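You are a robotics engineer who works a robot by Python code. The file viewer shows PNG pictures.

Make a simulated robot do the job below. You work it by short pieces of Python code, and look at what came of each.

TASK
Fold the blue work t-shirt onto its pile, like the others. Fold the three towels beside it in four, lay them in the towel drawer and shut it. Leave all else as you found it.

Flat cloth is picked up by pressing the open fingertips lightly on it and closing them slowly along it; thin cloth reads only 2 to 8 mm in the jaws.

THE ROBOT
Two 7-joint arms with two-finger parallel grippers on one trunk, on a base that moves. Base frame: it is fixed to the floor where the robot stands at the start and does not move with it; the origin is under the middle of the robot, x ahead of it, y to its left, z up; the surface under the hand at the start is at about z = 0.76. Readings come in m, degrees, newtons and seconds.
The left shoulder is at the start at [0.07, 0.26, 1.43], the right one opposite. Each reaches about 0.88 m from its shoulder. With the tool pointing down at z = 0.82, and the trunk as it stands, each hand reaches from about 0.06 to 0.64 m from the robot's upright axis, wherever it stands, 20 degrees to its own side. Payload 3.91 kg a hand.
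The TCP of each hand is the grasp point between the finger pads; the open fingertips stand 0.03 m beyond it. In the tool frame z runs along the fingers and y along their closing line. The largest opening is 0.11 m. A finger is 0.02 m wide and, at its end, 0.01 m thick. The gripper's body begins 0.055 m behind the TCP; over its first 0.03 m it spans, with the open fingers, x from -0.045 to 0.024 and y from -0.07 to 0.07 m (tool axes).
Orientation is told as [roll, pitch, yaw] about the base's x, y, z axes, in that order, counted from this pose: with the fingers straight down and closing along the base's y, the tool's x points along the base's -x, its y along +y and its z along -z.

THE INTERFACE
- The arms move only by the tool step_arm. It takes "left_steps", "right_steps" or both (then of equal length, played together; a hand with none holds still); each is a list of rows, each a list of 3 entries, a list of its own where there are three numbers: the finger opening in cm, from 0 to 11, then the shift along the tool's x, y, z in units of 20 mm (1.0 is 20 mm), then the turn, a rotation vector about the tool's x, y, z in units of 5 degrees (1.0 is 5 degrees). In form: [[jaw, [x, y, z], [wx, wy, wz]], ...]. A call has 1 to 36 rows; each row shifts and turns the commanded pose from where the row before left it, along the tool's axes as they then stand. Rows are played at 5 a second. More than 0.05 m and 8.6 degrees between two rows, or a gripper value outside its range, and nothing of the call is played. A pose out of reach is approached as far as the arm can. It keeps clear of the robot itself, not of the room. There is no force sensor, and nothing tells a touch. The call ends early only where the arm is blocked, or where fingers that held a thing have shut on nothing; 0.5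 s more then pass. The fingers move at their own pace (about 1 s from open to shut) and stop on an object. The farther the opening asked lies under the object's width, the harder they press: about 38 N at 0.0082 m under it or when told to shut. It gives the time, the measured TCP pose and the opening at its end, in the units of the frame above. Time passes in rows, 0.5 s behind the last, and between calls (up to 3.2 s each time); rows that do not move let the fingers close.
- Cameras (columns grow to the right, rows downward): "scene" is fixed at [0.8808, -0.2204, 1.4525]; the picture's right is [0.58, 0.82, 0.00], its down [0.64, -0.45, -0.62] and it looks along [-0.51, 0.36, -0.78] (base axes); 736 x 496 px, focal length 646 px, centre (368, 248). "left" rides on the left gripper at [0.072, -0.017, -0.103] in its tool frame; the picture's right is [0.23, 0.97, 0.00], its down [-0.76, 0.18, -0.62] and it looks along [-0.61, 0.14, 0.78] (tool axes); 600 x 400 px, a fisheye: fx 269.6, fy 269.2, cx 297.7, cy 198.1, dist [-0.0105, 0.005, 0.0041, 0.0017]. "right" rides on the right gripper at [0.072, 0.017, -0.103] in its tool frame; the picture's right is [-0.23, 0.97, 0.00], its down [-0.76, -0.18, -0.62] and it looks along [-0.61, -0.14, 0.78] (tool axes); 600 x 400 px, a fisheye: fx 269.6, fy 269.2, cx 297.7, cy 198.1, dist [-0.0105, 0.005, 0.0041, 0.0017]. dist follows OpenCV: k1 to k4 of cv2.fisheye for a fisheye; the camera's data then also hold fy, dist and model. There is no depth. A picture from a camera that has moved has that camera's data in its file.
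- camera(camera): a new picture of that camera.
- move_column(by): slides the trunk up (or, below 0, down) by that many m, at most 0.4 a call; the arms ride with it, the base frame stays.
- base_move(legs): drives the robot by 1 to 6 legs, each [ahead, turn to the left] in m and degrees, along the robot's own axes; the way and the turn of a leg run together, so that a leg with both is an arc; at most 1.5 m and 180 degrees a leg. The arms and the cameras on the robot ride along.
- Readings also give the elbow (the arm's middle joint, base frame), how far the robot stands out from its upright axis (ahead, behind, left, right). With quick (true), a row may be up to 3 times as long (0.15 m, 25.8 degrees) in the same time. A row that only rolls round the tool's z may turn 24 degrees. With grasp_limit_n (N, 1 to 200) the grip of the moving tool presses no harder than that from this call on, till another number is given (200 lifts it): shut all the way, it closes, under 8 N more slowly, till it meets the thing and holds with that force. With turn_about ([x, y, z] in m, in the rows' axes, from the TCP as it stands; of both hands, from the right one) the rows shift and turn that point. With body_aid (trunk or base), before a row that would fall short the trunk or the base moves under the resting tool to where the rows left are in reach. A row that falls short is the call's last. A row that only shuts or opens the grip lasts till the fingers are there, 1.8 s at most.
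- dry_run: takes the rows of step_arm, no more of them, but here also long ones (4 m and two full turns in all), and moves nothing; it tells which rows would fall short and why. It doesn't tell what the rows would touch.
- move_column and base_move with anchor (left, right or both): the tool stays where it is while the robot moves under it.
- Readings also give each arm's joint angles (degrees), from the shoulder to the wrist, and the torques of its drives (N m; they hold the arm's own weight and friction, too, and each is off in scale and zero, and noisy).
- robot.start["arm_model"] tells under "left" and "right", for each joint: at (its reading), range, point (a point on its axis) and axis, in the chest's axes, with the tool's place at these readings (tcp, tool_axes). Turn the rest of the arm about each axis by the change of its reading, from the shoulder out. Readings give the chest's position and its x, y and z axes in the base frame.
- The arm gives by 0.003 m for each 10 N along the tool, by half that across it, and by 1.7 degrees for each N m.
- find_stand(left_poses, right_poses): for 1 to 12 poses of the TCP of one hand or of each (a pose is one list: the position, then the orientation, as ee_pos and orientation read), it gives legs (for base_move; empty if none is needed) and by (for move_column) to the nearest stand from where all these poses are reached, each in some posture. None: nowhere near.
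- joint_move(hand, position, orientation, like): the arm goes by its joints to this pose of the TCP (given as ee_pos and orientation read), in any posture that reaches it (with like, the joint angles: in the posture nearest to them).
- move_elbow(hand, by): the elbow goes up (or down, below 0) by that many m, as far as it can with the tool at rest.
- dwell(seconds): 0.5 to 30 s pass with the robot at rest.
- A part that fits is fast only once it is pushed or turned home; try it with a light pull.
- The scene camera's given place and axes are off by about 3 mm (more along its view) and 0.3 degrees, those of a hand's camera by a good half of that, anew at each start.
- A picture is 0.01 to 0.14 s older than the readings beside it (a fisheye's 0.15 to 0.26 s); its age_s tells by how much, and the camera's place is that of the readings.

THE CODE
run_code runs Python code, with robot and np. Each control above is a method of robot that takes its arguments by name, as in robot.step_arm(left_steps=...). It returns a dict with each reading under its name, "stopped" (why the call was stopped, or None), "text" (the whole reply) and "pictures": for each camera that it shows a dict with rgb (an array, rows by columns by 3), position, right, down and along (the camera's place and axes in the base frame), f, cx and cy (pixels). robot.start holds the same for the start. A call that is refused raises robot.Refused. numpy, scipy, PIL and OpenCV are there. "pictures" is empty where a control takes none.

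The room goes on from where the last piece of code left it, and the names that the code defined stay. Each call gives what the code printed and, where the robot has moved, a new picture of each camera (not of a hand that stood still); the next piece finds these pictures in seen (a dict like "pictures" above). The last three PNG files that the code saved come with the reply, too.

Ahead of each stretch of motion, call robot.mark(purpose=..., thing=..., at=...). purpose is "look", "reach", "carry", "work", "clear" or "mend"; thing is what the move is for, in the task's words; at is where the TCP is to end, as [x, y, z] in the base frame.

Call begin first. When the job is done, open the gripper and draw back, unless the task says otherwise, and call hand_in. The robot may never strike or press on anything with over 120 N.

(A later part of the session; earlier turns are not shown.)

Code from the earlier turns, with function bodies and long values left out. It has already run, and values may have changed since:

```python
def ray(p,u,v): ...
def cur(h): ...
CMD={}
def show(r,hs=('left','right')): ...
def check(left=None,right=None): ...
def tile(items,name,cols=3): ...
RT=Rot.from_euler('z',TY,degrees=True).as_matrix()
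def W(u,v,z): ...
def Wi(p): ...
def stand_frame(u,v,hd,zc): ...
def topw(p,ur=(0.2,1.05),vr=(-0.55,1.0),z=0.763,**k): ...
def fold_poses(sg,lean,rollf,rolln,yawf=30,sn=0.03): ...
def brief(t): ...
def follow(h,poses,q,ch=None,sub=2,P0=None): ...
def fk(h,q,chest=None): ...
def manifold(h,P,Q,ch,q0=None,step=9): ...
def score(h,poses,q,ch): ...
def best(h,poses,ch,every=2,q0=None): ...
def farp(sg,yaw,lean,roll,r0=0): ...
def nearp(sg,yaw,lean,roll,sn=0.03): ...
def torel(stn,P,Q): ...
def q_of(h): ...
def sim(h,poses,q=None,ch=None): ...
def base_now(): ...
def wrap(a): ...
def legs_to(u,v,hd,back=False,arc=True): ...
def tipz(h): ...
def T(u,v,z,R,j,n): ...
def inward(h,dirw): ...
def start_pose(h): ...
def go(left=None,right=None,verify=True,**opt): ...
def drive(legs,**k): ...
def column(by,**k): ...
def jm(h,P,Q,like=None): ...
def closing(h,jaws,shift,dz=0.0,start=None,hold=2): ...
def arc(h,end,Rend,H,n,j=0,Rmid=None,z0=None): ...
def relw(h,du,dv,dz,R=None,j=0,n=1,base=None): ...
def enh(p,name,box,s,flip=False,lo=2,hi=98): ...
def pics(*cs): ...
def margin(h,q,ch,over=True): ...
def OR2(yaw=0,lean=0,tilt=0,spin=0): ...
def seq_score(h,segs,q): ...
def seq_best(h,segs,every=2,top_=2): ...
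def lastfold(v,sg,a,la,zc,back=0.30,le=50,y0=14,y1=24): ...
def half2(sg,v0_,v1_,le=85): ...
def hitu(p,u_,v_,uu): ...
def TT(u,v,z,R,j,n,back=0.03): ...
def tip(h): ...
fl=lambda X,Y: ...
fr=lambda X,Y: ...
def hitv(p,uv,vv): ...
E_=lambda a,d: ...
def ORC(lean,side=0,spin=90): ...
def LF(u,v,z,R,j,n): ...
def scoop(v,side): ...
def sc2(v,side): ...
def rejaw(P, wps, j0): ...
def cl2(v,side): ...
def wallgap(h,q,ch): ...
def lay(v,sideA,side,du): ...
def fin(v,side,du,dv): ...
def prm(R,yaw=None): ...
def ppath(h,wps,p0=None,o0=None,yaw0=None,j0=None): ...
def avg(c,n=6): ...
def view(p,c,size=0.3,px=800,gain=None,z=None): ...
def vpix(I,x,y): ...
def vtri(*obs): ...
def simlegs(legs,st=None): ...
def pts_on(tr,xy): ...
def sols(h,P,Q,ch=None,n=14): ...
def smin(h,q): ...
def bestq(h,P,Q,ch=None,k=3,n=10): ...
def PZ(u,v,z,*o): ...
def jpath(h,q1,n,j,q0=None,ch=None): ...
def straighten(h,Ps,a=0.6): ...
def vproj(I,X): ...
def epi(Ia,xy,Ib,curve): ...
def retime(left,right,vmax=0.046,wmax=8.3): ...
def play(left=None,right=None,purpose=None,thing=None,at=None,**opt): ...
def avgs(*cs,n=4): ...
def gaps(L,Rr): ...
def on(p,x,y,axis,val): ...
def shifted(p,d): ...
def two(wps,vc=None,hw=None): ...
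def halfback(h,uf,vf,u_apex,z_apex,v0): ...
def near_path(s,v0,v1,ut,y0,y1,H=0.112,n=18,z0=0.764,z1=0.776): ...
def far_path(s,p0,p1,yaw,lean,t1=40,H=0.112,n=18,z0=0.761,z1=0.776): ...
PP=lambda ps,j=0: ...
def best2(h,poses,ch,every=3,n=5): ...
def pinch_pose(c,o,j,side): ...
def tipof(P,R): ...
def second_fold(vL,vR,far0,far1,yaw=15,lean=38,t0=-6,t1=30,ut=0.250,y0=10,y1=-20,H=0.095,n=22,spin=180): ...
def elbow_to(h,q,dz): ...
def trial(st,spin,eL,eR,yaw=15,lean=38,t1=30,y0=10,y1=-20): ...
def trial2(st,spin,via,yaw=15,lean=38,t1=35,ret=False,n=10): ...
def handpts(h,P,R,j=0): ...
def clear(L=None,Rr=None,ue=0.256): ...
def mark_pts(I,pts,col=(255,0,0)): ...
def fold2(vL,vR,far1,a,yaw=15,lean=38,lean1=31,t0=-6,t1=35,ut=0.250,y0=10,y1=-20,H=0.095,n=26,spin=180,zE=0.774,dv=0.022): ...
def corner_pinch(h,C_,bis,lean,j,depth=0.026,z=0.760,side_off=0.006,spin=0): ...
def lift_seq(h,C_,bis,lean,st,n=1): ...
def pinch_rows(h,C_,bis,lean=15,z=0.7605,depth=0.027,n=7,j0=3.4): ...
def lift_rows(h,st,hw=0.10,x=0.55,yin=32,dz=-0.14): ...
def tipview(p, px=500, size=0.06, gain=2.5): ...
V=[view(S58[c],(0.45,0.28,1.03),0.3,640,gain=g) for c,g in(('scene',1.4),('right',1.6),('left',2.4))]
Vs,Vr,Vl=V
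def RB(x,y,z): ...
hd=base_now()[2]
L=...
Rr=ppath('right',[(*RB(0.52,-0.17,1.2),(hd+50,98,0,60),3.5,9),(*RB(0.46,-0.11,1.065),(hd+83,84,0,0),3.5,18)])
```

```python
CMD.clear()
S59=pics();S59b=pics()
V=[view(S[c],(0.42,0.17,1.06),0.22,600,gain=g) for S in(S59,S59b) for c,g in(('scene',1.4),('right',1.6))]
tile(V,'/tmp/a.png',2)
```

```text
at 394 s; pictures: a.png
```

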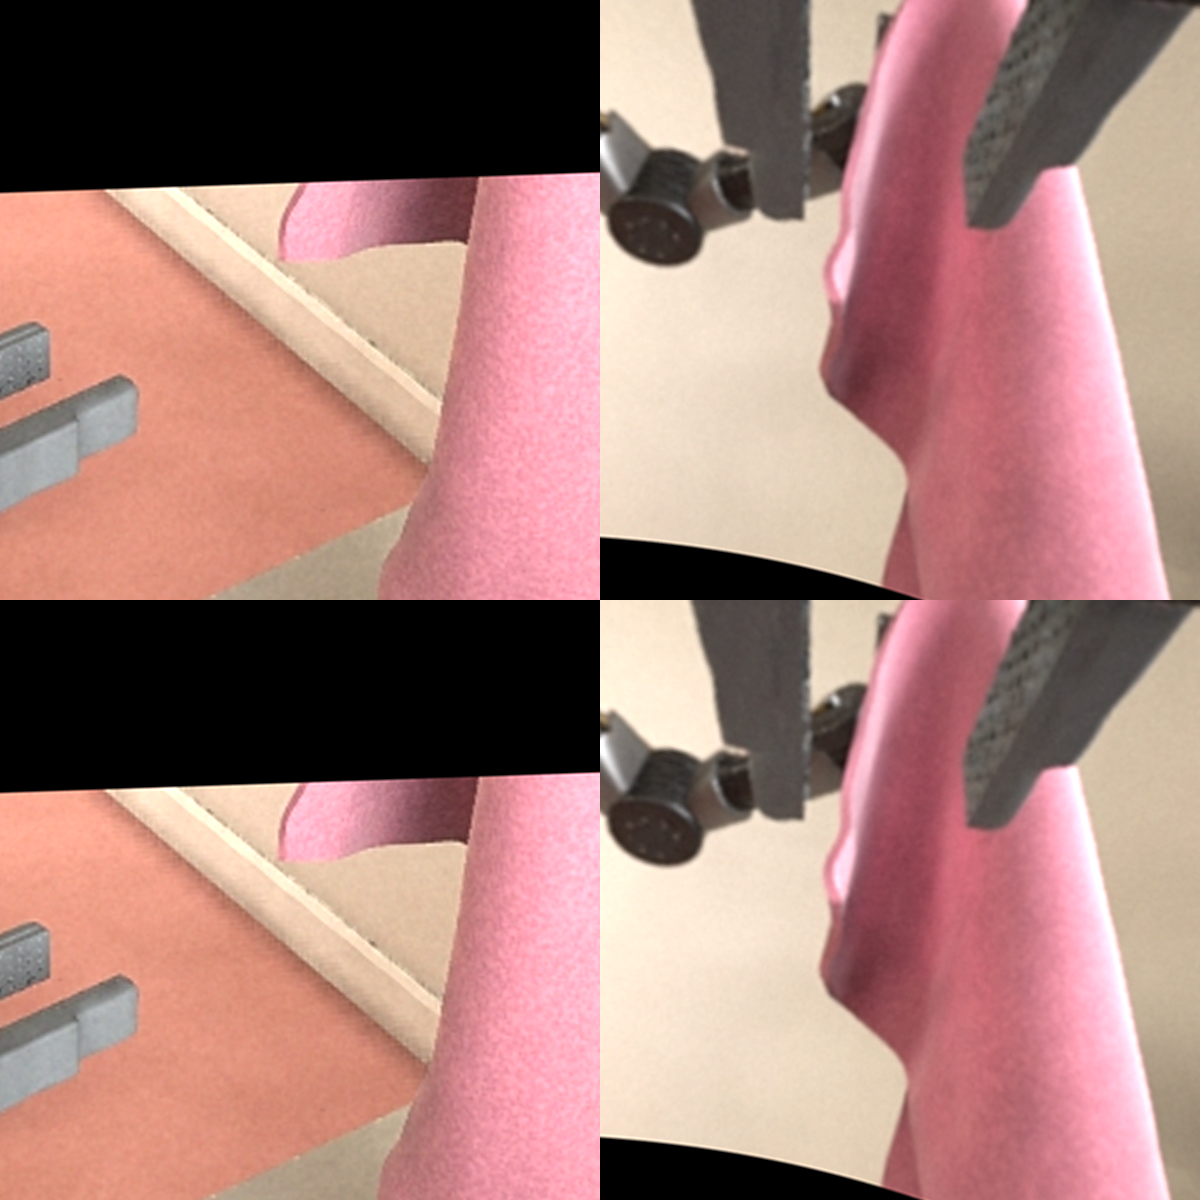

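```python
Vs,Vr=V[2],V[3]
cv_=[(262,100),(243,180),(243,240),(228,272),(236,303),(223,365),(232,395),(270,428),(305,465)]
for xy in((280,258),(281,228),(302,186),(335,258),(380,246),(440,240)):
    X,res=epi(Vs,xy,Vr,cv_);print(xy,X,res,vproj(Vr,X))
print(tip('right'),prm(cur('right')[1]))
```

```text
(280, 258) [0.395  0.1783 1.0618] [0.0001 0.0001] [235. 300.]
(281, 228) [0.3917 0.1811 1.0724] [0.0001 0.0001] [229. 276.]
(302, 186) [0.3961 0.1875 1.091 ] [0.0002 0.0002] [243. 235.]
(335, 258) [0.386  0.2103 1.0452] [0.0001 0.0001] [225. 355.]
(380, 246) [0.382  0.2357 1.0393] [0.0001 0.0001] [226. 375.]
(440, 240) [0.3816 0.2669 1.0309] [0.0001 0.0001] [235. 398.]
[0.423  0.08   1.0679] [np.float64(101.29229150310827), np.float64(84.00179763425764), 0, np.float64(0.1471309641542427)]
at 394 s; pictures: none, as the robot has not moved
```

```python
o=(102,88,0,0)
Rr=ppath('right',[(0.401,0.155,1.068,o,3.5,6),(0.388,0.213,1.069,o,3.5,6)])
Rr+=[(Rr[-1][0],Rr[-1][1],j) for j in(3.5,0)]
sim('right',Rr)
if check(None,Rr): r=play(None,Rr,'mend','pink towel')
S60={c:avg(c,3) for c in('right',)}
view(S60['right'],tip('right'),0.1,600,gain=1.8).save('/tmp/a.png')
```

```text
right margin 26.7 j5 at 0 / 14 end [ 20.3  19.2 -31.4  91.  -52.9  14.4  22.9] elbow [ 0.259 -0.262  1.089] min elbow z 1.089
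{'right_steps': (14, np.float64(0.0143), np.float64(1.0))}
every row is in reach
right err mm [ 0.2 -0.4 -0.2]
right [0.4068, 0.1539, 1.0698] [-0.3, -88.1, 98.2] w 0.003 q [20.4, 19.5, -31.8, 91.0, -52.6, 14.8, 23.0] elb [0.259, -0.263, 1.09]
t 397.3 stopped None base [-0.0466, 0.0433, 14.3] chest [-0.0456, 0.0421, 1.4202]
at 398 s; pictures: scene, right, a.png
```

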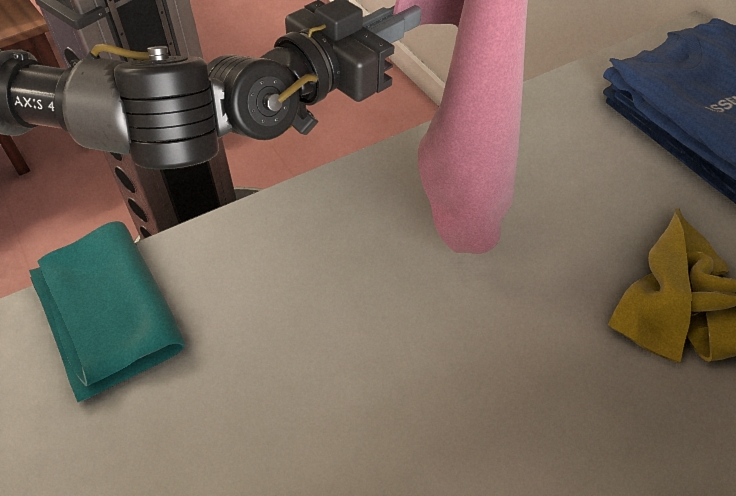

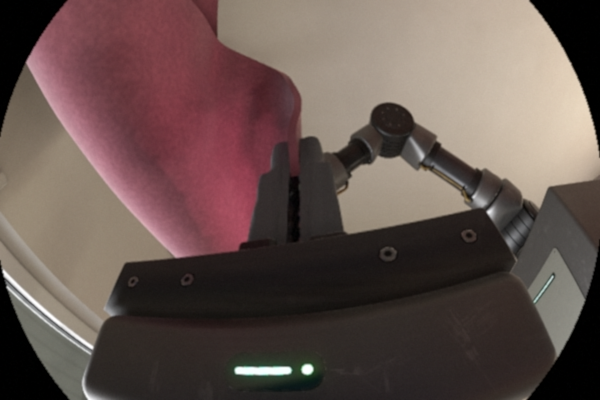

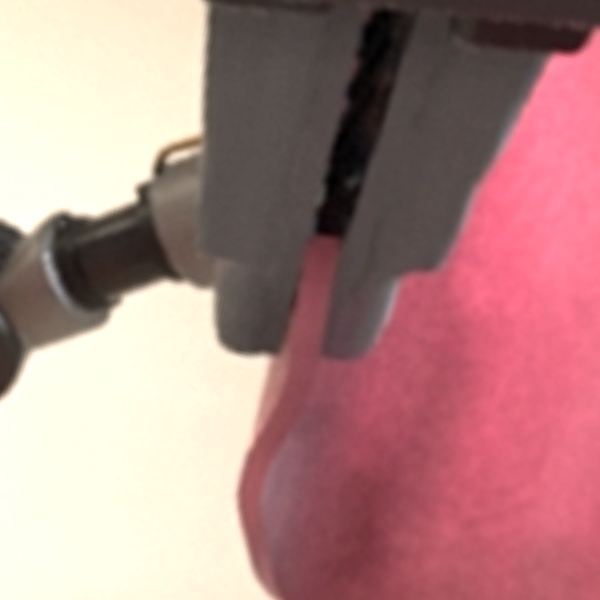

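```python
hd=base_now()[2]
L=ppath('left',[(*RB(0.55,0.07,1.285),(hd-75,97,0,-90),0,9),(*RB(0.55,0.10,1.28),(hd-48,101,0,-90),0,8),(*RB(0.55,0.115,1.28),(hd-32,103,0,-90),0,7)])
Rr=ppath('right',[(*RB(0.475,-0.055,1.125),(hd+62,92,0,30),0,9),(*RB(0.52,-0.105,1.215),(hd+38,99,0,68),0,8),(*RB(0.555,-0.115,1.28),(hd+23,103,0,90),0,7)])
print(gaps(L,Rr),np.linalg.norm(tip('left')-tip('right')));sim('left',L);sim('right',Rr);clear(L,Rr)
if check(L,Rr):
    r=play(L,Rr,'work','pink towel')
```

```text
[0.234 0.231 0.229 0.226 0.224 0.222 0.22  0.218 0.216 0.215 0.214 0.213 0.213 0.213 0.215 0.216 0.217 0.218 0.219 0.221 0.223 0.225 0.228 0.23 ] 0.23718169853174975
left margin 14.5 j4 at 23 / 24 end [ 16.5  32.9 -39.8 129.5  13.1 -23.2 -61.1] elbow [0.024 0.523 1.112] min elbow z 1.112
right margin 13.6 j4 at 23 / 24 end [  4.2   6.8 -15.7 130.4  -6.5 -28.5 -77.6] elbow [ 0.15  -0.214  1.047] min elbow z 1.047
left body-table 0.421 @ 23 finger-table 0.4919 @ 23
right body-table 0.223 @ 0 finger-table 0.3025 @ 0
hand-hand 0.174 @ 0
{'left_steps': (24, np.float64(0.0039), np.float64(3.7)), 'right_steps': (24, np.float64(0.0142), np.float64(6.4))}
every row is in reach
left err mm [ 0.1  0.4 -0.3]
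right err mm [ 0.  -0.1 -0.1]
left [0.4317, 0.2978, 1.273] [103.2, -0.4, -108.1] w 0.0023 q [16.8, 33.4, -40.6, 129.3, 13.7, -22.7, -60.4] elb [0.025, 0.526, 1.114]
right [0.4974, 0.049, 1.2732] [-103.0, 0.2, 127.1] w 0.003 q [4.0, 6.4, -15.4, 130.5, -6.9, -28.6, -78.0] elb [0.149, -0.212, 1.047]
t 402.9 stopped None base [-0.0466, 0.0433, 14.3] chest [-0.0456, 0.042, 1.4204]
at 403 s; pictures: scene, right, left
```

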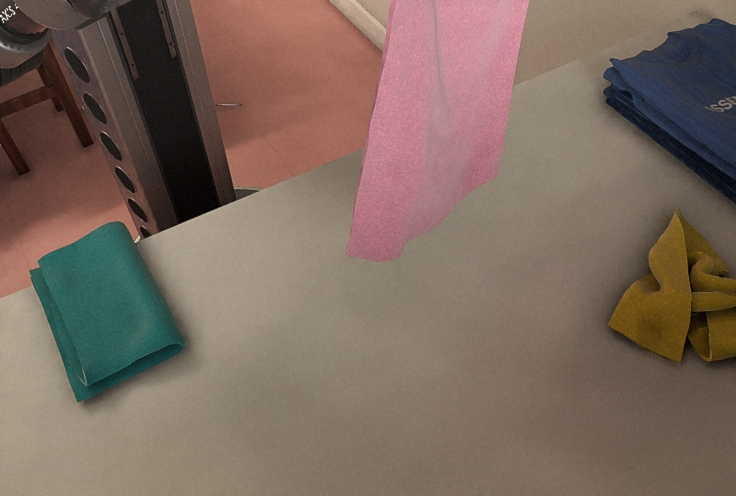

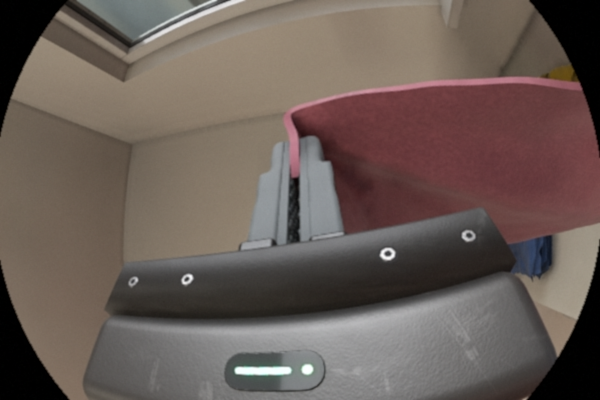

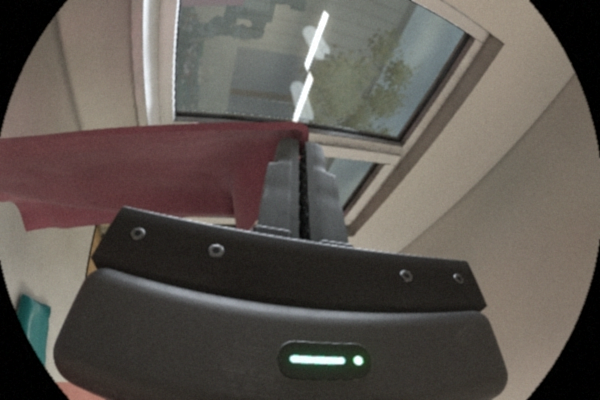

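```python
legs=[[-0.124,-base_now()[2]]];print(simlegs(legs)[-1])
robot.mark(purpose='carry',thing='pink towel',at=[float(a) for a in W(0.38,0.02,1.28)])
r=drive(legs);show(r);print(tip('left'),tip('right'))
```

```text
[-0.1704  0.0188 -0.    ]
legs [[-0.124, np.float64(-18.398821699235047)]] -> base(table frame) [-0.173  0.019 -0.952  1.42 ] stopped None
left [0.3639, 0.1152, 1.2724] [103.0, -0.2, -127.5] w 0.0023 q [16.9, 33.6, -40.5, 129.4, 13.5, -22.8, -60.4] elb [0.055, 0.466, 1.115]
right [0.3433, -0.141, 1.2729] [-102.9, 0.0, 107.8] w 0.003 q [4.0, 6.4, -15.4, 130.5, -6.9, -28.5, -77.7] elb [-0.073, -0.273, 1.047]
t 405.1 stopped None base [-0.1725, 0.0287, -5.4] chest [-0.171, 0.032, 1.4204]
[0.3789 0.1255 1.2791] [ 0.3798 -0.1045  1.2796]
at 405 s; pictures: scene, right, left
```

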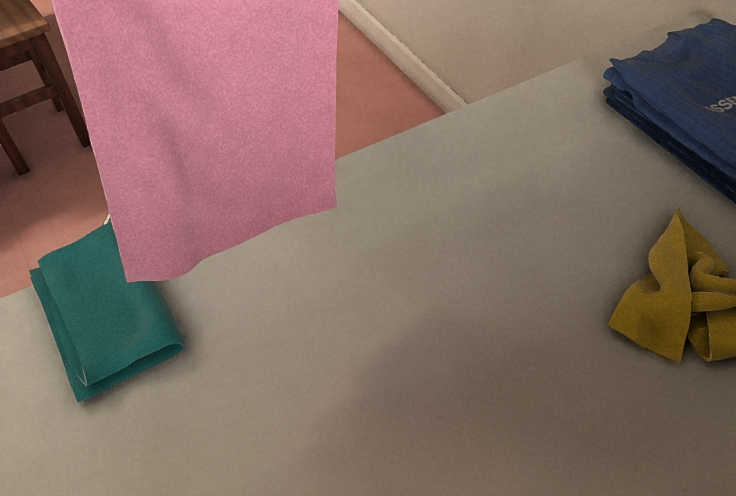

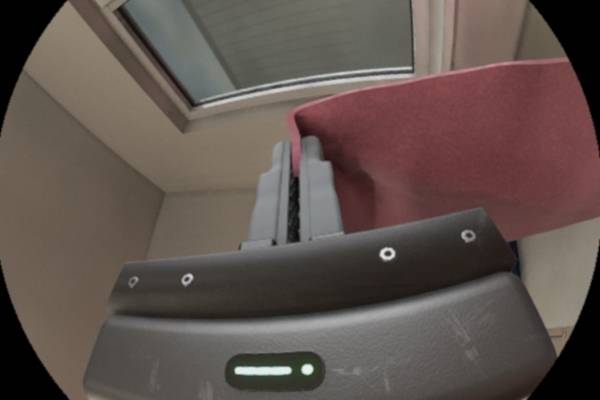

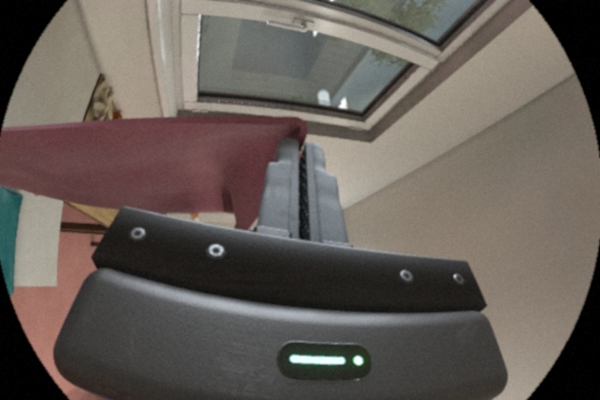

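```python
def two2(wps,vc,hw,yl,yr):
    """wps: (u,z,lean,rows,du_right,dz_right)"""
    return [ppath(h,[(w[0]+(w[4] if s<0 else 0),vc+s*hw,w[1]+(w[5] if s<0 else 0),(-s*y,w[2],0,-s*90),0,w[3]) for w in wps]) for h,s,y in(('left',1,yl),('right',-1,yr))]
VC=0.040;HW=0.1175
L,Rr=two2([(0.25,1.25,111,9,0,-0.010),(0.205,1.195,113,6,0,-0.015)],VC,HW,30,23)
qL=sim('left',L);qR=sim('right',Rr);print(gaps(L,Rr))
if check(L,Rr):
    r=play(L,Rr,'work','pink towel')
    if not r['stopped']:
        r=column(-0.085);print(tip('left'),tip('right'))
        L,Rr=two2([(0.27,1.095,104,5,0,-0.015),(0.41,1.005,90,8,-0.008,-0.012),(0.50,0.94,79,6,-0.015,-0.004),(0.572,0.897,71,8,-0.02,0)],VC,HW,28,21)
        sim('left',L);sim('right',Rr);print(gaps(L,Rr))
        if check(L,Rr):
            r=play(L,Rr,'work','pink towel')
            S61={'scene':avg('scene',2)}
            topw(S61['scene'],(0.15,0.6),(-0.2,0.3),z=0.763,res=0.0006,grid=0.05,name='/tmp/a.png',gain=1.5)
```

```text
left margin 4.2 j4 at 8 / 15 end [-18.9  35.5 -43.  133.   26.6  14.5 -82.2] elbow [-0.142  0.494  1.11 ] min elbow z 1.098
right margin 7.4 j4 at 5 / 15 end [-29.8   6.3 -21.1 128.5  -4.5  14.3 -94.9] elbow [-0.29  -0.249  1.079] min elbow z 1.041
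[0.231 0.232 0.233 0.233 0.234 0.234 0.235 0.235 0.235 0.235 0.235 0.235 0.235 0.235 0.235]
{'left_steps': (15, np.float64(0.0188), np.float64(1.3)), 'right_steps': (15, np.float64(0.0187), np.float64(1.2))}
every row is in reach
left err mm [-1.7  0.1  1. ]
right err mm [-1.3  0.3 -0.1]
left [0.1914, 0.1577, 1.1843] [113.0, 0.0, -124.3] w 0.0023 q [-19.1, 35.5, -42.8, 133.2, 26.4, 14.3, -82.2] elb [-0.144, 0.494, 1.11]
right [0.1713, -0.1009, 1.1682] [-113.0, -0.1, 108.9] w 0.003 q [-29.7, 6.6, -21.5, 128.4, -4.1, 14.3, -94.7] elb [-0.29, -0.251, 1.078]
t 412.0 stopped None base [-0.1724, 0.0287, -5.4] chest [-0.1727, 0.032, 1.4204]
chest z 1.3355 stopped None
[0.2036 0.1567 1.1113] [ 0.2039 -0.0772  1.0954]
left margin 10.5 j4 at 0 / 27 end [ 32.9  20.5 -44.   66.   -6.2  -8.4 -52.9] elbow [0.145 0.377 1.044] min elbow z 1.008
right margin 15.2 j4 at 0 / 27 end [ 21.9  -0.3 -15.6  69.7  -9.2 -19.1 -84.1] elbow [ 0.043 -0.238  0.996] min elbow z 0.956
[0.235 0.235 0.235 0.235 0.235 0.235 0.235 0.235 0.235 0.235 0.235 0.235 0.235 0.235 0.235 0.235 0.235 0.235 0.236 0.236 0.236 0.236 0.236 0.236 0.236 0.236
 0.236]
{'left_steps': (27, np.float64(0.0221), np.float64(2.0)), 'right_steps': (27, np.float64(0.021), np.float64(2.0))}
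every row is in reach
left err mm [-0.1  0.7  0.1]
right err mm [ 0.8 -0.4  0.7]
left [0.5579, 0.131, 0.9069] [71.3, 0.1, -122.4] w 0.0023 q [32.5, 20.3, -42.8, 66.1, -6.8, -8.1, -54.0] elb [0.144, 0.376, 1.042]
right [0.5185, -0.1263, 0.9075] [-71.6, 0.0, 106.9] w 0.003 q [22.0, 0.0, -16.0, 69.6, -9.2, -18.3, -83.7] elb [0.043, -0.241, 0.995]
t 419.9 stopped None base [-0.1724, 0.0287, -5.4] chest [-0.1727, 0.0318, 1.3351]
at 420 s; pictures: scene, right, left, a.png
```

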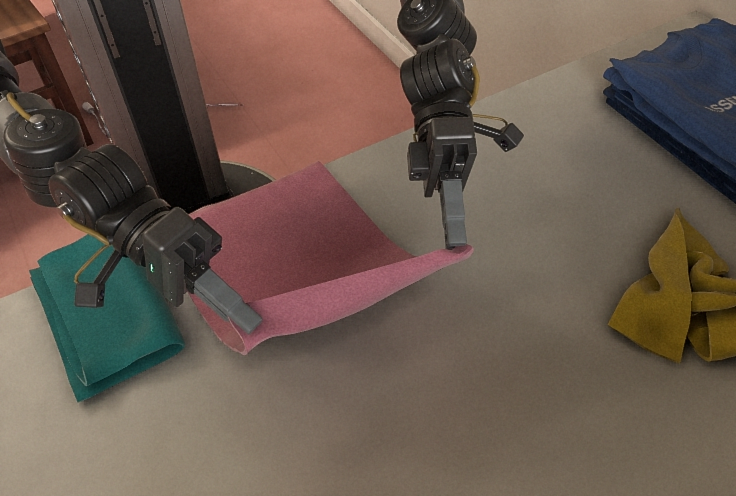

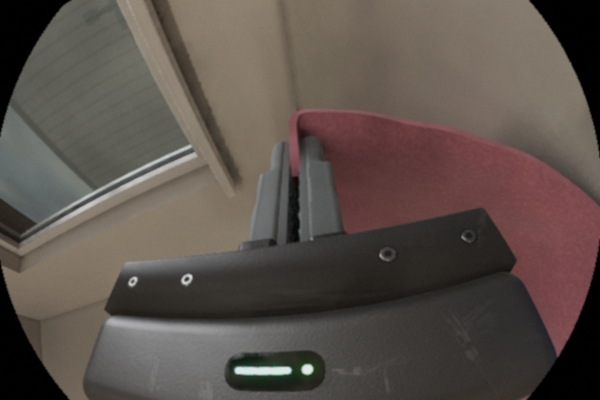

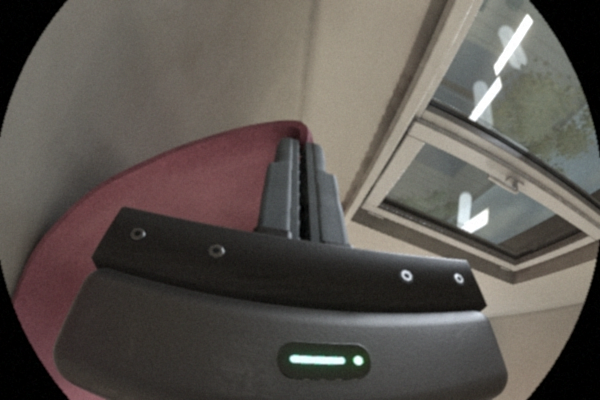

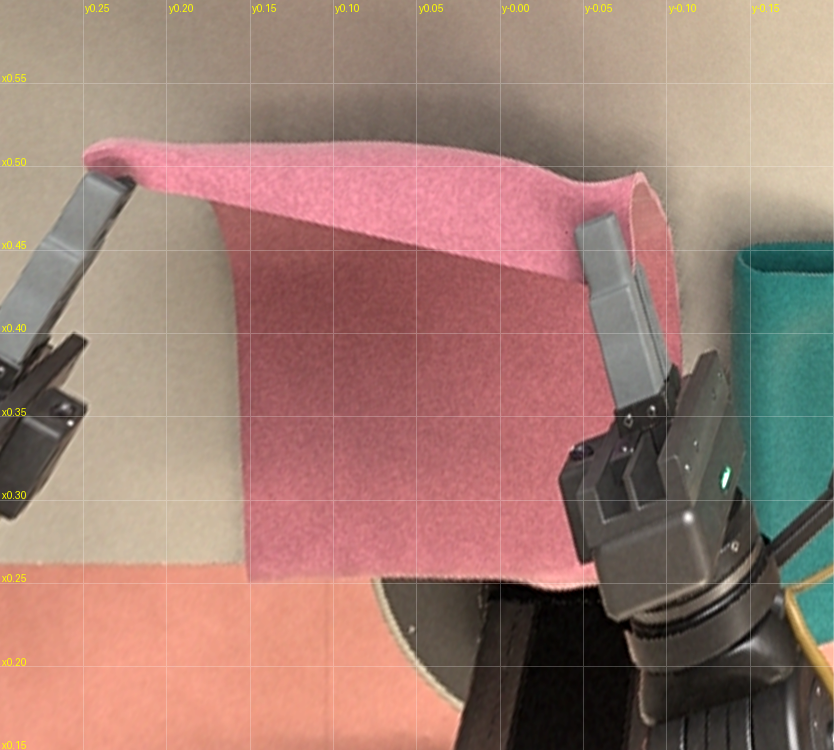

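```python
L,Rr=two2([(0.598,0.895,70,5,-0.028,0)],VC,HW,28,21)
r=play(L,Rr,'work','pink towel')
S62={c:avg(c,3) for c in('scene','left','right')}
topw(S62['scene'],(0.15,0.6),(-0.2,0.3),z=0.763,res=0.0006,grid=0.05,name='/tmp/a.png',gain=1.5)
```

```text
left err mm [ 0.3 -0.1 -0.7]
right err mm [ 0.6 -0.4  0.2]
left [0.5844, 0.1282, 0.9046] [70.3, 0.0, -122.3] w 0.0023 q [36.8, 17.7, -43.2, 57.7, -8.5, -5.4, -53.9] elb [0.166, 0.357, 1.055]
right [0.5364, -0.1276, 0.9055] [-70.4, -0.2, 106.5] w 0.003 q [25.2, -0.6, -16.0, 64.8, -9.1, -18.0, -83.4] elb [0.062, -0.238, 1.006]
t 421.6 stopped None base [-0.1724, 0.0287, -5.4] chest [-0.1721, 0.0318, 1.3351]
at 422 s; pictures: scene, right, left, a.png
```

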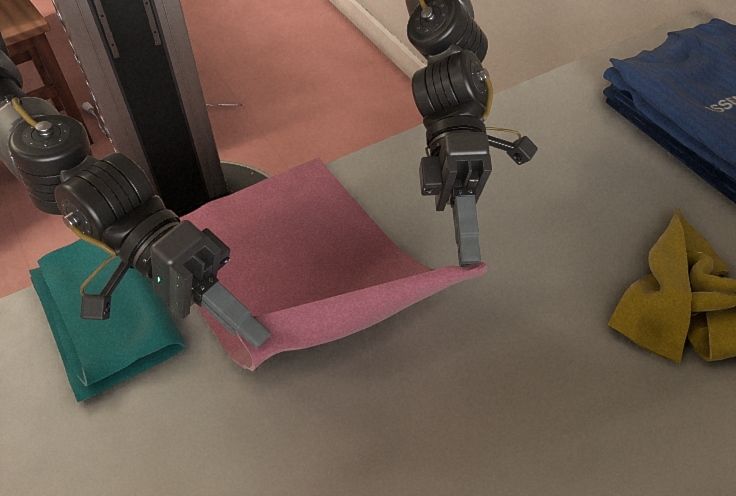

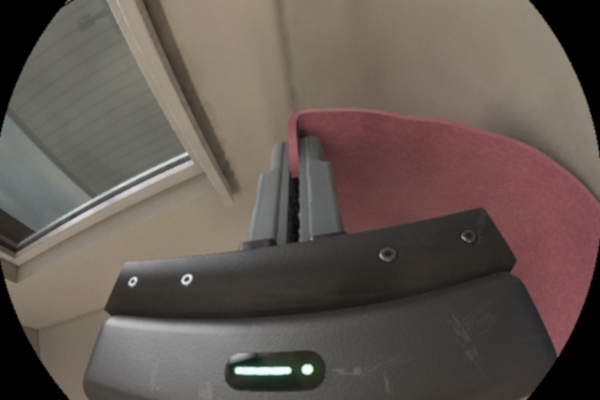

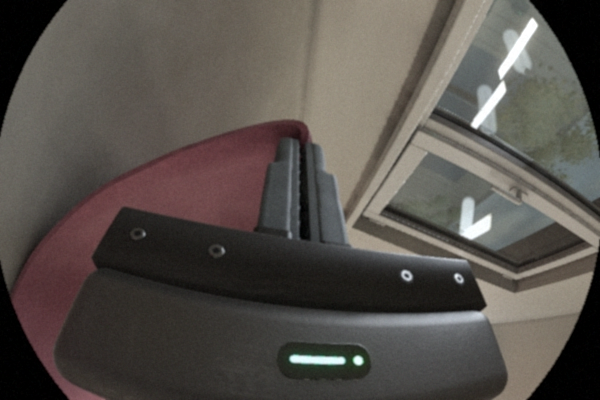

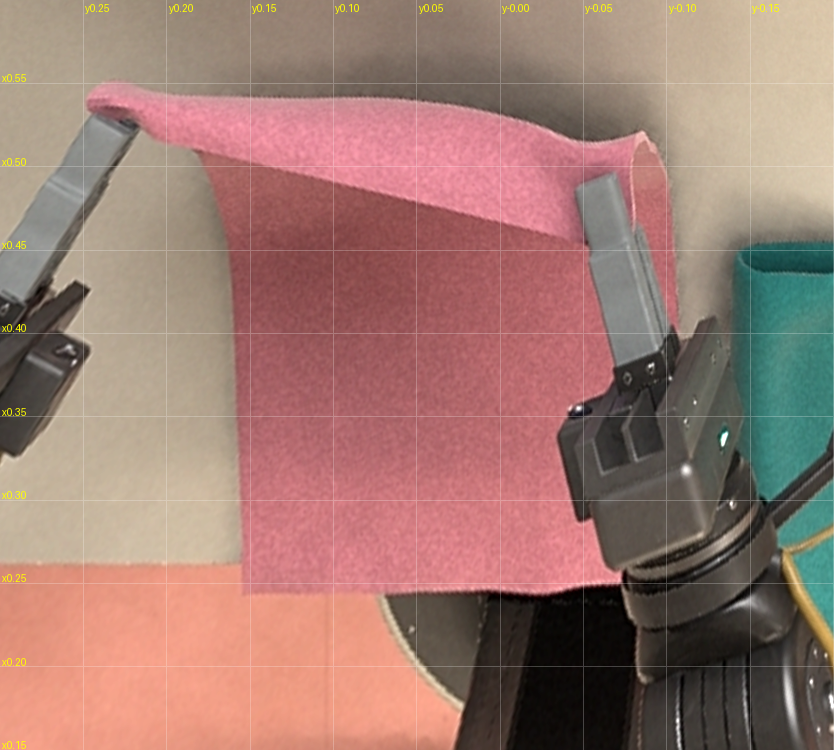

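```python
def halfback2(h,uf,vf,u_apex,z_apex,v0,yaw):
    s=1 if h=='left' else -1
    o=lambda lean:(-s*yaw,lean,0,-s*90)
    vm=lambda a:v0+(vf-v0)*a
    return ppath(h,[(u_apex+0.06,vm(0.2),z_apex-0.012,o(72),0,4),(u_apex-0.01,vm(0.5),z_apex,o(74),0,4),(uf+0.085,vm(0.85),0.762+(z_apex-0.762)*0.74,o(76),0,6),(uf+0.026,vf,0.838,o(79),0,5),(uf+0.005,vf,0.797,o(83),0,3),(uf,vf,0.780,o(84),0,3),
       (uf,vf,0.784,o(82),1.4,3),(uf-0.012,vf+s*0.004,0.788,o(78),1.4,2),(uf-0.055,vf+s*0.012,0.802,o(76),1.4,4)])
def boxgap(h,t,lo,hi):
    d=[]
    for P,R,j in t:
        X,_=handpts(h,P,R,j);d.append(np.linalg.norm(np.maximum(np.maximum(np.array(lo)-X,X-np.array(hi)),0),axis=1).min())
    return round(min(d),3),int(np.argmin(d))
TEAL=((0.22,-0.275,0.745),(0.46,-0.138,0.797))
L=halfback2('left',0.248,0.149,0.455,0.957,VC+HW,28);Rr=halfback2('right',0.276,-0.087,0.458,0.940,VC-HW,20)
sim('left',L);sim('right',Rr);print(gaps(L,Rr));clear(L,Rr);print(boxgap('right',Rr,*TEAL))
ok=check(L,Rr)
```

```text
left margin 33.8 j4 at 12 / 34 end [-18.   30.2 -48.   99.6  25.2   6.1 -74.5] elbow [-0.149  0.462  1.007] min elbow z 0.981
right margin 15.8 j2 at 0 / 34 end [-25.4   6.8 -20.1  97.7   0.7   4.4 -92.6] elbow [-0.264 -0.256  0.982] min elbow z 0.956
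[0.236 0.236 0.236 0.236 0.236 0.236 0.236 0.236 0.236 0.236 0.237 0.237 0.238 0.238 0.238 0.238 0.238 0.238 0.238 0.238 0.238 0.238 0.238 0.238 0.238 0.238
 0.238 0.238 0.241 0.246 0.25  0.254 0.258 0.262]
left body-table 0.062 @ 18 finger-table 0.0062 @ 25
right body-table 0.045 @ 18 finger-table 0.0038 @ 25
hand-hand 0.201 @ 0
(np.float64(0.001), 18)
{'left_steps': (34, np.float64(0.0275), np.float64(2.0)), 'right_steps': (34, np.float64(0.0187), np.float64(2.0))}
every row is in reach
at 422 s; pictures: scene
```

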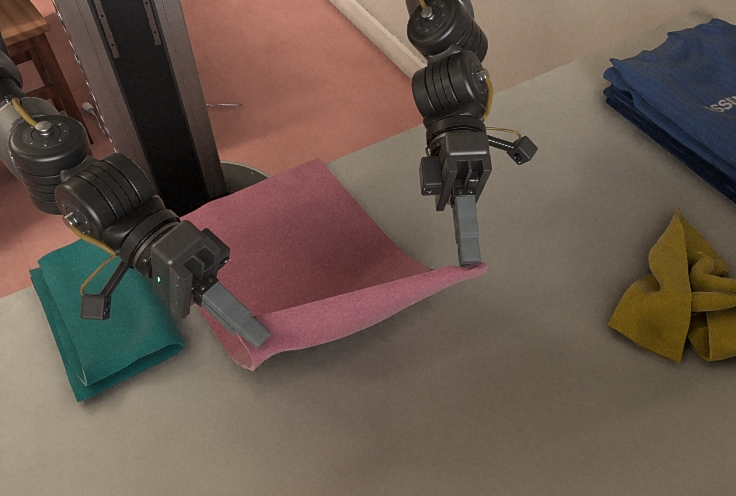

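```python
def halfback3(h,uf,vf,u_apex,z_apex,v0,yaw,leans=(72,74,76,79,83,84)):
    s=1 if h=='left' else -1
    o=lambda lean:(-s*yaw,lean,0,-s*90)
    vm=lambda a:v0+(vf-v0)*a;l=leans
    return ppath(h,[(u_apex+0.06,vm(0.2),z_apex-0.012,o(l[0]),0,4),(u_apex-0.01,vm(0.5),z_apex,o(l[1]),0,4),(uf+0.085,vm(0.85),0.762+(z_apex-0.762)*0.74,o(l[2]),0,6),(uf+0.026,vf,0.838,o(l[3]),0,5),(uf+0.005,vf,0.797,o(l[4]),0,3),(uf,vf,0.780,o(l[5]),0,3),
       (uf,vf,0.784,o(l[5]),1.4,3),(uf-0.012,vf+s*0.004,0.789,o(l[5]-2),1.4,2),(uf-0.058,vf+s*0.012,0.805,o(l[5]-2),1.4,4)])
Rr=halfback3('right',0.275,-0.086,0.458,0.940,VC-HW,18,(70,68,64,62,66,72))
sim('right',Rr);print(gaps(L,Rr).max());clear(L,Rr);print(boxgap('right',Rr,*TEAL))
if check(L,Rr):
    r=play(L,Rr,'work','pink towel')
    S63={c:avg(c,3) for c in('scene','left','right')}
    topw(S63['scene'],(0.15,0.6),(-0.2,0.3),z=0.766,res=0.0006,grid=0.05,name='/tmp/a.png',gain=1.5)
    V=[view(S63['left'],(0.25,0.135,0.755),0.16,700,gain=2.0),view(S63['right'],(0.26,-0.09,0.76),0.16,700,gain=2.0)]
    tile(V,'/tmp/b.png',2)
```

```text
right margin 15.4 j2 at 1 / 34 end [-26.2   7.  -22.9 103.    5.8  -5.9 -92.9] elbow [-0.27  -0.255  0.984] min elbow z 0.956
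0.26
left body-table 0.062 @ 18 finger-table 0.0062 @ 25
right body-table 0.062 @ 24 finger-table 0.0045 @ 25
hand-hand 0.198 @ 2
(np.float64(0.018), 24)
{'left_steps': (34, np.float64(0.0275), np.float64(2.0)), 'right_steps': (34, np.float64(0.0185), np.float64(2.5))}
every row is in reach
left err mm [ 0.3  0.3 -1.4]
right err mm [ 0.9 -0.6 -0.1]
left [0.1799, 0.1622, 0.8079] [76.2, 0.0, -122.0] w 0.0144 q [-17.6, 30.2, -48.7, 99.0, 26.1, 6.5, -74.1] elb [-0.147, 0.461, 1.006]
right [0.1828, -0.121, 0.8152] [-70.1, 0.1, 103.8] w 0.0141 q [-26.2, 6.7, -22.2, 102.9, 5.0, -5.8, -93.1] elb [-0.269, -0.253, 0.984]
t 428.9 stopped None base [-0.1724, 0.0287, -5.4] chest [-0.1727, 0.0318, 1.3353]
at 429 s; pictures: scene, right, left, a.png, b.png
```

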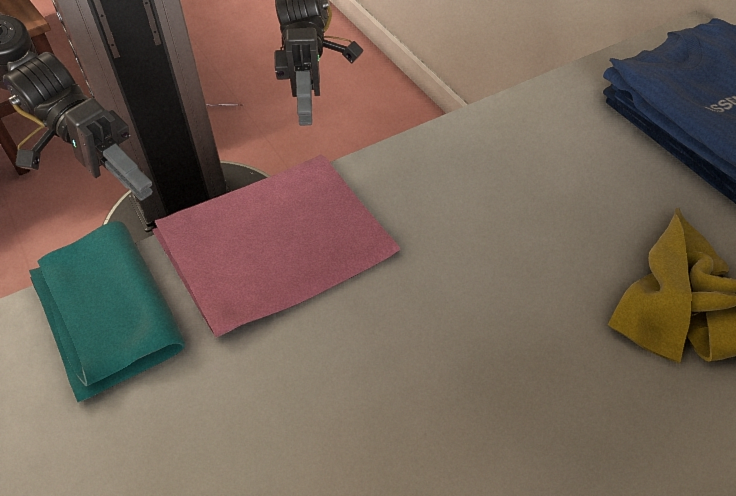

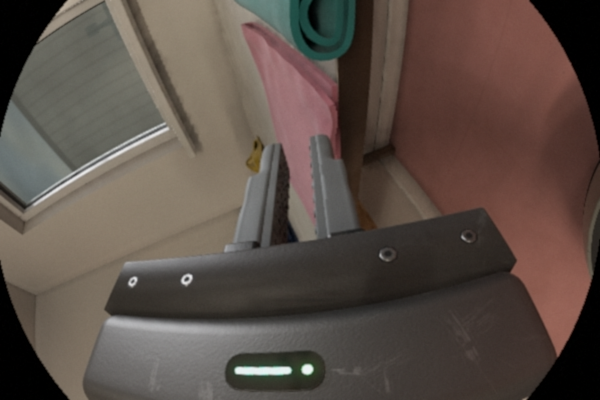

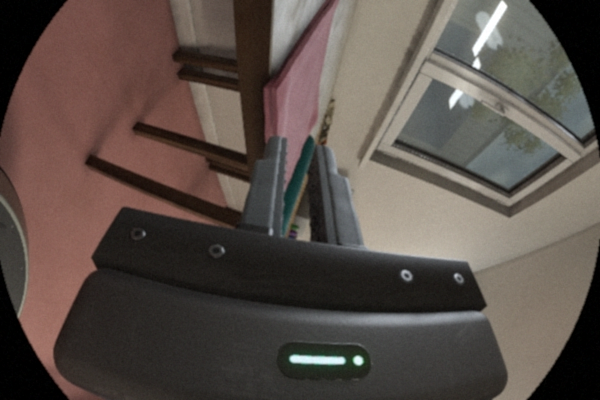

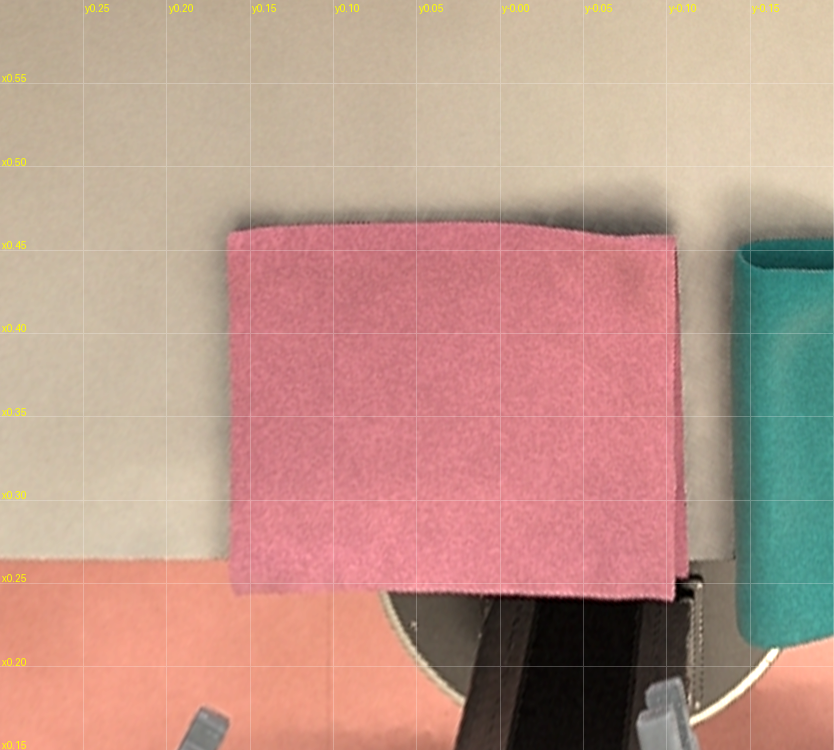

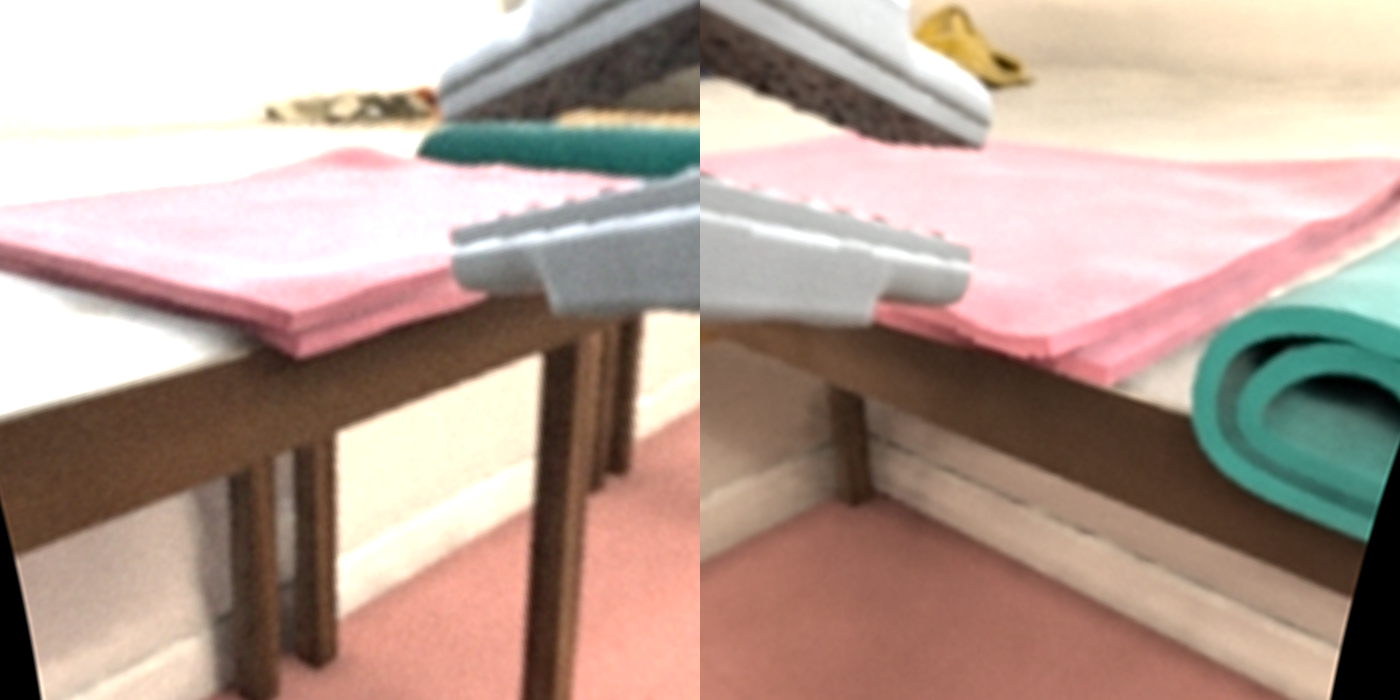

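```python
Vl,Vr=V
print('edge L',on(*vpix(Vl,5,414),2,0.759),on(*vpix(Vl,250,352),2,0.759),'low corner',on(*vpix(Vl,295,357),1,0.154),'top',on(*vpix(Vl,293,316),1,0.160))
def plan2(vL,vR,far0,far1,ut,st,yaw=15,lean=38,lean1=28,t1=22,y0=15,y1=-24,n=26,zlow=0.757,via=(35,58,50,35),H=0.095,ut1=None):
    ch=stand_frame(*st);spin=180;oR=(yaw,lean,-6,spin);c=np.array([far0[0],far0[1]-0.026,0.763]);oL=(y0,88,0,90);ut1=ut if ut1 is None else ut1
    st0={}
    for h in('left','right'):
        p,R,_,_=fk(h,q_of(h));p=ch[1]@p+ch[0];R=ch[1]@R;st0[h]=(tipof(p,R),prm(R))
    appL=[(0.19,vL-0.032,0.765,(y0-6,86,0,70),3.8,22),(0.21,vL-0.028,zlow,oL,3.8,5),(ut,vL-0.017,zlow,oL,3.8,6)]
    pre=tipof(*pinch_pose(c+[0,0,0.03],oR,3.2,(0,-1,0)));on_=tipof(*pinch_pose(c,oR,3.2,(0,-1,0)));t=st0['right'][0]
    appR=[(t[0]-0.004,t[1]+0.01,0.80,(24,68,0,95),3.2,3),(0.28,vR+0.06,0.88,(via[0],via[1],0,108),3.2,8),(pre[0]-0.02,pre[1]-0.05,0.85,(via[2],via[3],0,144),3.2,9),(*pre,oR,3.2,8),(*on_,oR,3.2,5)]
    AL=ppath('left',appL,p0=st0['left'][0],o0=st0['left'][1]);AR=ppath('right',appR,p0=st0['right'][0],o0=st0['right'][1])
    js=[2.6,2.0,1.4,0.8,0,0,0]
    clR=[(*pinch_pose(c,oR,max(j,0.9),(0,-1,0)),j) for j in js]
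    clL=[(*PZ(ut,vL-0.017,z,*oL),j) for z,j in zip(np.interp(range(7),[0,4],[zlow+0.002,0.765]),[3.2,2.6,2.0,1.4,0,0,0])]
    a=tipof(*clR[-1][:2]);oE=(yaw,lean1,t1,spin);b=tipof(*pinch_pose((far1[0],far1[1]+0.020,0.776),oE,0.6,(0,-1,0)));fL=[];fR=[]
    for i in range(1,n+1):
        t=i/n;f=0.7*t+0.15-0.15*np.cos(np.pi*t);hh=H*(0.55*(1-abs(2*f-1)**1.3)+0.45*max(np.sin(np.pi*f),0)**0.8)
        fL.append((*PZ(ut+(ut1-ut)*f,vL-0.017+(vR+0.015-vL+0.017)*f,0.765+0.021*f+hh,y0+(y1-y0)*f,88,0,90-180*f),0))
        p=a+(b-a)*f;fR.append((*PZ(p[0],p[1],p[2]+hh,yaw,lean+(lean1-lean)*f,-6+(t1+6)*f,spin),0))
    eL=tipof(*fL[-1][:2]);eR=tipof(*fR[-1][:2])
    relR=ppath('right',[(eR[0],eR[1]-0.001,eR[2]+0.002,oE,1.8,3),(eR[0]+0.002,eR[1]-0.012,eR[2]+0.008,oE,1.8,3),(eR[0]+0.003,eR[1]-0.026,eR[2]+0.028,oE,1.8,3),(eR[0]-0.005,eR[1]-0.035,eR[2]+0.09,oE,1.8,4)],p0=eR,o0=oE)
    relL=ppath('left',[(eL[0],eL[1],eL[2]+0.004,(y1,86,0,-90),2.0,3),(eL[0]-0.012,eL[1]+0.003,eL[2]+0.008,(y1,84,0,-90),2.0,3),(eL[0]-0.04,eL[1]+0.016,eL[2]+0.014,(y1-3,82,0,-90),2.0,3),(eL[0]-0.075,eL[1]+0.05,eL[2]+0.022,(y1-7,82,0,-90),2.0,4)],p0=eL,o0=(y1,88,0,-90))
    return dict(A=(AL,AR),cl=(clL,clR),f=(fL,fR),rel=(relL,relR),ch=ch)
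def rate(pl):
    out=[]
    for k,h in enumerate(('left','right')):
        m,kk,i,o=score(h,pl['A'][k][1::2]+pl['cl'][k][-1:]+pl['f'][k][1::2]+pl['rel'][k][2::3],q_of(h),pl['ch']);out.append(f'{h[0]} {m:.1f} {kk}@{i} {o[16][0].round()} {o[29][0].round()}')
    print(' | '.join(out))
for st in((-0.173,0.019,-0.95,1.25),(-0.155,0.019,2,1.25),(-0.155,0.019,5,1.25),(-0.14,0.019,3,1.24)):
    for t1,lean1 in((22,28),(28,36)):
        pl=plan2(0.158,-0.108,(0.435,0.163),(0.433,-0.106),0.253,st,t1=t1,lean1=lean1);print(st,t1,boxgap('right',pl['f'][1]+pl['rel'][1],*TEAL),end=' ');rate(pl)
```

```text
edge L [0.258 0.215 0.759] [0.255 0.161 0.759] low corner [0.248 0.154 0.758] top [0.243 0.16  0.769]
(-0.173, 0.019, -0.95, 1.25) 22 (np.float64(0.008), 25) l -11.7 elbcol@13 [-25. -20. -14.  89.  23.  28.  76.] [ -6.  -4. -60.  81.  37.   9. -90.] | r 2.2 j2@15 [ 53. -12. -83.  54. -29. -60. -87.] [ 38.  18. -35.  77. -61. -39. -92.]
(-0.173, 0.019, -0.95, 1.25) 28 (np.float64(0.0), 25) l -11.7 elbcol@13 [-25. -20. -14.  89.  23.  28.  76.] [ -6.  -4. -60.  81.  37.   9. -90.] | r 2.2 j2@15 [ 53. -12. -83.  54. -29. -60. -87.] [ 34.  24. -43.  83. -46. -30. -91.]
(-0.155, 0.019, 2, 1.25) 22 (np.float64(0.008), 25) l -11.1 elbcol@13 [-27. -20. -16.  89.  22.  28.  76.] [ -7.  -4. -62.  81.  36.  10. -91.] | r 2.7 j5@23 [ 54.  -8. -84.  62. -35. -64. -77.] [ 34.  22. -34.  86. -62. -40. -86.]
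(-0.155, 0.019, 2, 1.25) 28 (np.float64(0.0), 25) l -11.1 elbcol@13 [-27. -20. -16.  89.  22.  28.  76.] [ -7.  -4. -62.  81.  36.  10. -91.] | r 6.7 j2@15 [ 54.  -8. -84.  62. -35. -64. -77.] [ 31.  30. -44.  91. -44. -31. -87.]
(-0.155, 0.019, 5, 1.25) 22 (np.float64(0.008), 25) l -11.1 elbcol@16 [-26. -20. -18.  88.  20.  28.  74.] [ -6.  -5. -64.  79.  36.   9. -90.] | r 1.0 j5@23 [ 54.  -4. -84.  66. -39. -65. -71.] [ 33.  28. -37.  89. -60. -38. -82.]
(-0.155, 0.019, 5, 1.25) 28 (np.float64(0.0), 25) l -11.1 elbcol@16 [-26. -20. -18.  88.  20.  28.  74.] [ -6.  -5. -64.  79.  36.   9. -90.] | r 8.8 j4@4 [ 54.  -4. -84.  66. -39. -65. -71.] [ 30.  34. -46.  94. -40. -30. -83.]
(-0.14, 0.019, 3, 1.24) 22 (np.float64(0.008), 25) l -9.7 elbcol@13 [-29. -18. -20.  92.  23.  27.  75.] [ -9.  -4. -63.  84.  36.   9. -94.] | r 1.0 j5@22 [ 57.  -7. -87.  67. -46. -64. -62.] [ 39.  30. -49.  93. -57. -35. -74.]
(-0.14, 0.019, 3, 1.24) 28 (np.float64(0.0), 25) l -9.7 elbcol@13 [-29. -18. -20.  92.  23.  27.  75.] [ -9.  -4. -63.  84.  36.   9. -94.] | r 6.8 j4@4 [ 57.  -7. -87.  67. -46. -64. -62.] [ 35.  36. -54.  97. -38. -30. -78.]
at 429 s; pictures: none, as the robot has not moved
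```

```python
def rate(pl,eL=0):
    out=[]
    for k,h in enumerate(('left','right')):
        q=q_of(h)
        if h=='left' and eL:q=elbow_to(h,q,eL)
        m,kk,i,o=score(h,pl['A'][k][1::2]+pl['cl'][k][-1:]+pl['f'][k][1::2]+pl['rel'][k][2::3],q,pl['ch']);out.append(f'{h[0]} {m:.1f} {kk}@{i} {o[16][0].round()} {o[29][0].round()}')
    print(' | '.join(out))
st=(-0.155,0.019,2,1.25)
for eL in(0,0.03,0.05):
  for y0,y1 in((0,-15),(8,-18),(14,-20)):
    pl=plan2(0.158,-0.108,(0.435,0.163),(0.433,-0.106),0.252,st,t1=25,lean1=34,y0=y0,y1=y1);print(eL,y0,y1,boxgap('right',pl['f'][1]+pl['rel'][1],*TEAL),end=' ');rate(pl,eL)
print(elbow_to('left',q_of('left'),0.03),elbow_to('left',q_of('left'),0.05))
```

```text
0 0 -15 (np.float64(0.0), 25) l 0.3 elbcol@31 [-27.  -7. -20.  95.  15.  20.  80.] [-10. -11. -60.  75.  43.  15. -93.] | r 6.7 j2@15 [ 54.  -8. -84.  62. -35. -64. -77.] [ 32.  28. -41.  90. -49. -35. -87.]
0 8 -18 (np.float64(0.0), 25) l -4.0 elbcol@13 [-27. -14. -19.  92.  18.  24.  77.] [ -9.  -8. -61.  77.  41.  13. -92.] | r 6.7 j2@15 [ 54.  -8. -84.  62. -35. -64. -77.] [ 32.  28. -41.  90. -49. -35. -87.]
0 14 -20 (np.float64(0.0), 25) l -10.0 elbcol@13 [-27. -18. -17.  89.  22.  28.  76.] [ -8.  -7. -62.  78.  40.  12. -92.] | r 6.7 j2@15 [ 54.  -8. -84.  62. -35. -64. -77.] [ 32.  28. -41.  90. -49. -35. -87.]
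0.03 0 -15 (np.float64(0.0), 25) l 1.0 j5@0 [  1.  15. -83.  86.  80.  -2. 109.] [  11.   -8. -101.   64.   79.  -12.  -69.] | r 6.7 j2@15 [ 54.  -8. -84.  62. -35. -64. -77.] [ 32.  28. -41.  90. -49. -35. -87.]
0.03 8 -18 (np.float64(0.0), 25) l 1.0 j5@0 [ -3.   8. -74.  82.  80.   2. 106.] [  12.   -6. -101.   68.   76.  -11.  -69.] | r 6.7 j2@15 [ 54.  -8. -84.  62. -35. -64. -77.] [ 32.  28. -41.  90. -49. -35. -87.]
0.03 14 -20 (np.float64(0.0), 25) l 1.0 j5@0 [ -6.   2. -67.  79.  80.   5. 104.] [  12.   -4. -100.   70.   74.  -10.  -69.] | r 6.7 j2@15 [ 54.  -8. -84.  62. -35. -64. -77.] [ 32.  28. -41.  90. -49. -35. -87.]
0.05 0 -15 (np.float64(0.0), 25) l 1.0 j5@0 [  1.  15. -83.  86.  80.  -2. 109.] [  11.   -8. -101.   64.   79.  -12.  -69.] | r 6.7 j2@15 [ 54.  -8. -84.  62. -35. -64. -77.] [ 32.  28. -41.  90. -49. -35. -87.]
0.05 8 -18 (np.float64(0.0), 25) l 1.0 j5@0 [ -3.   8. -74.  82.  80.   2. 106.] [  12.   -6. -101.   68.   76.  -11.  -69.] | r 6.7 j2@15 [ 54.  -8. -84.  62. -35. -64. -77.] [ 32.  28. -41.  90. -49. -35. -87.]
0.05 14 -20 (np.float64(0.0), 25) l 1.0 j5@0 [ -6.   2. -67.  79.  80.   5. 104.] [  12.   -4. -100.   70.   74.  -10.  -69.] | r 6.7 j2@15 [ 54.  -8. -84.  62. -35. -64. -77.] [ 32.  28. -41.  90. -49. -35. -87.]
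[  24.2   31.5 -126.7   91.3   83.   -15.2  -51.2] [  24.2   31.5 -126.7   91.3   83.   -15.2  -51.2]
at 429 s; pictures: none, as the robot has not moved
```

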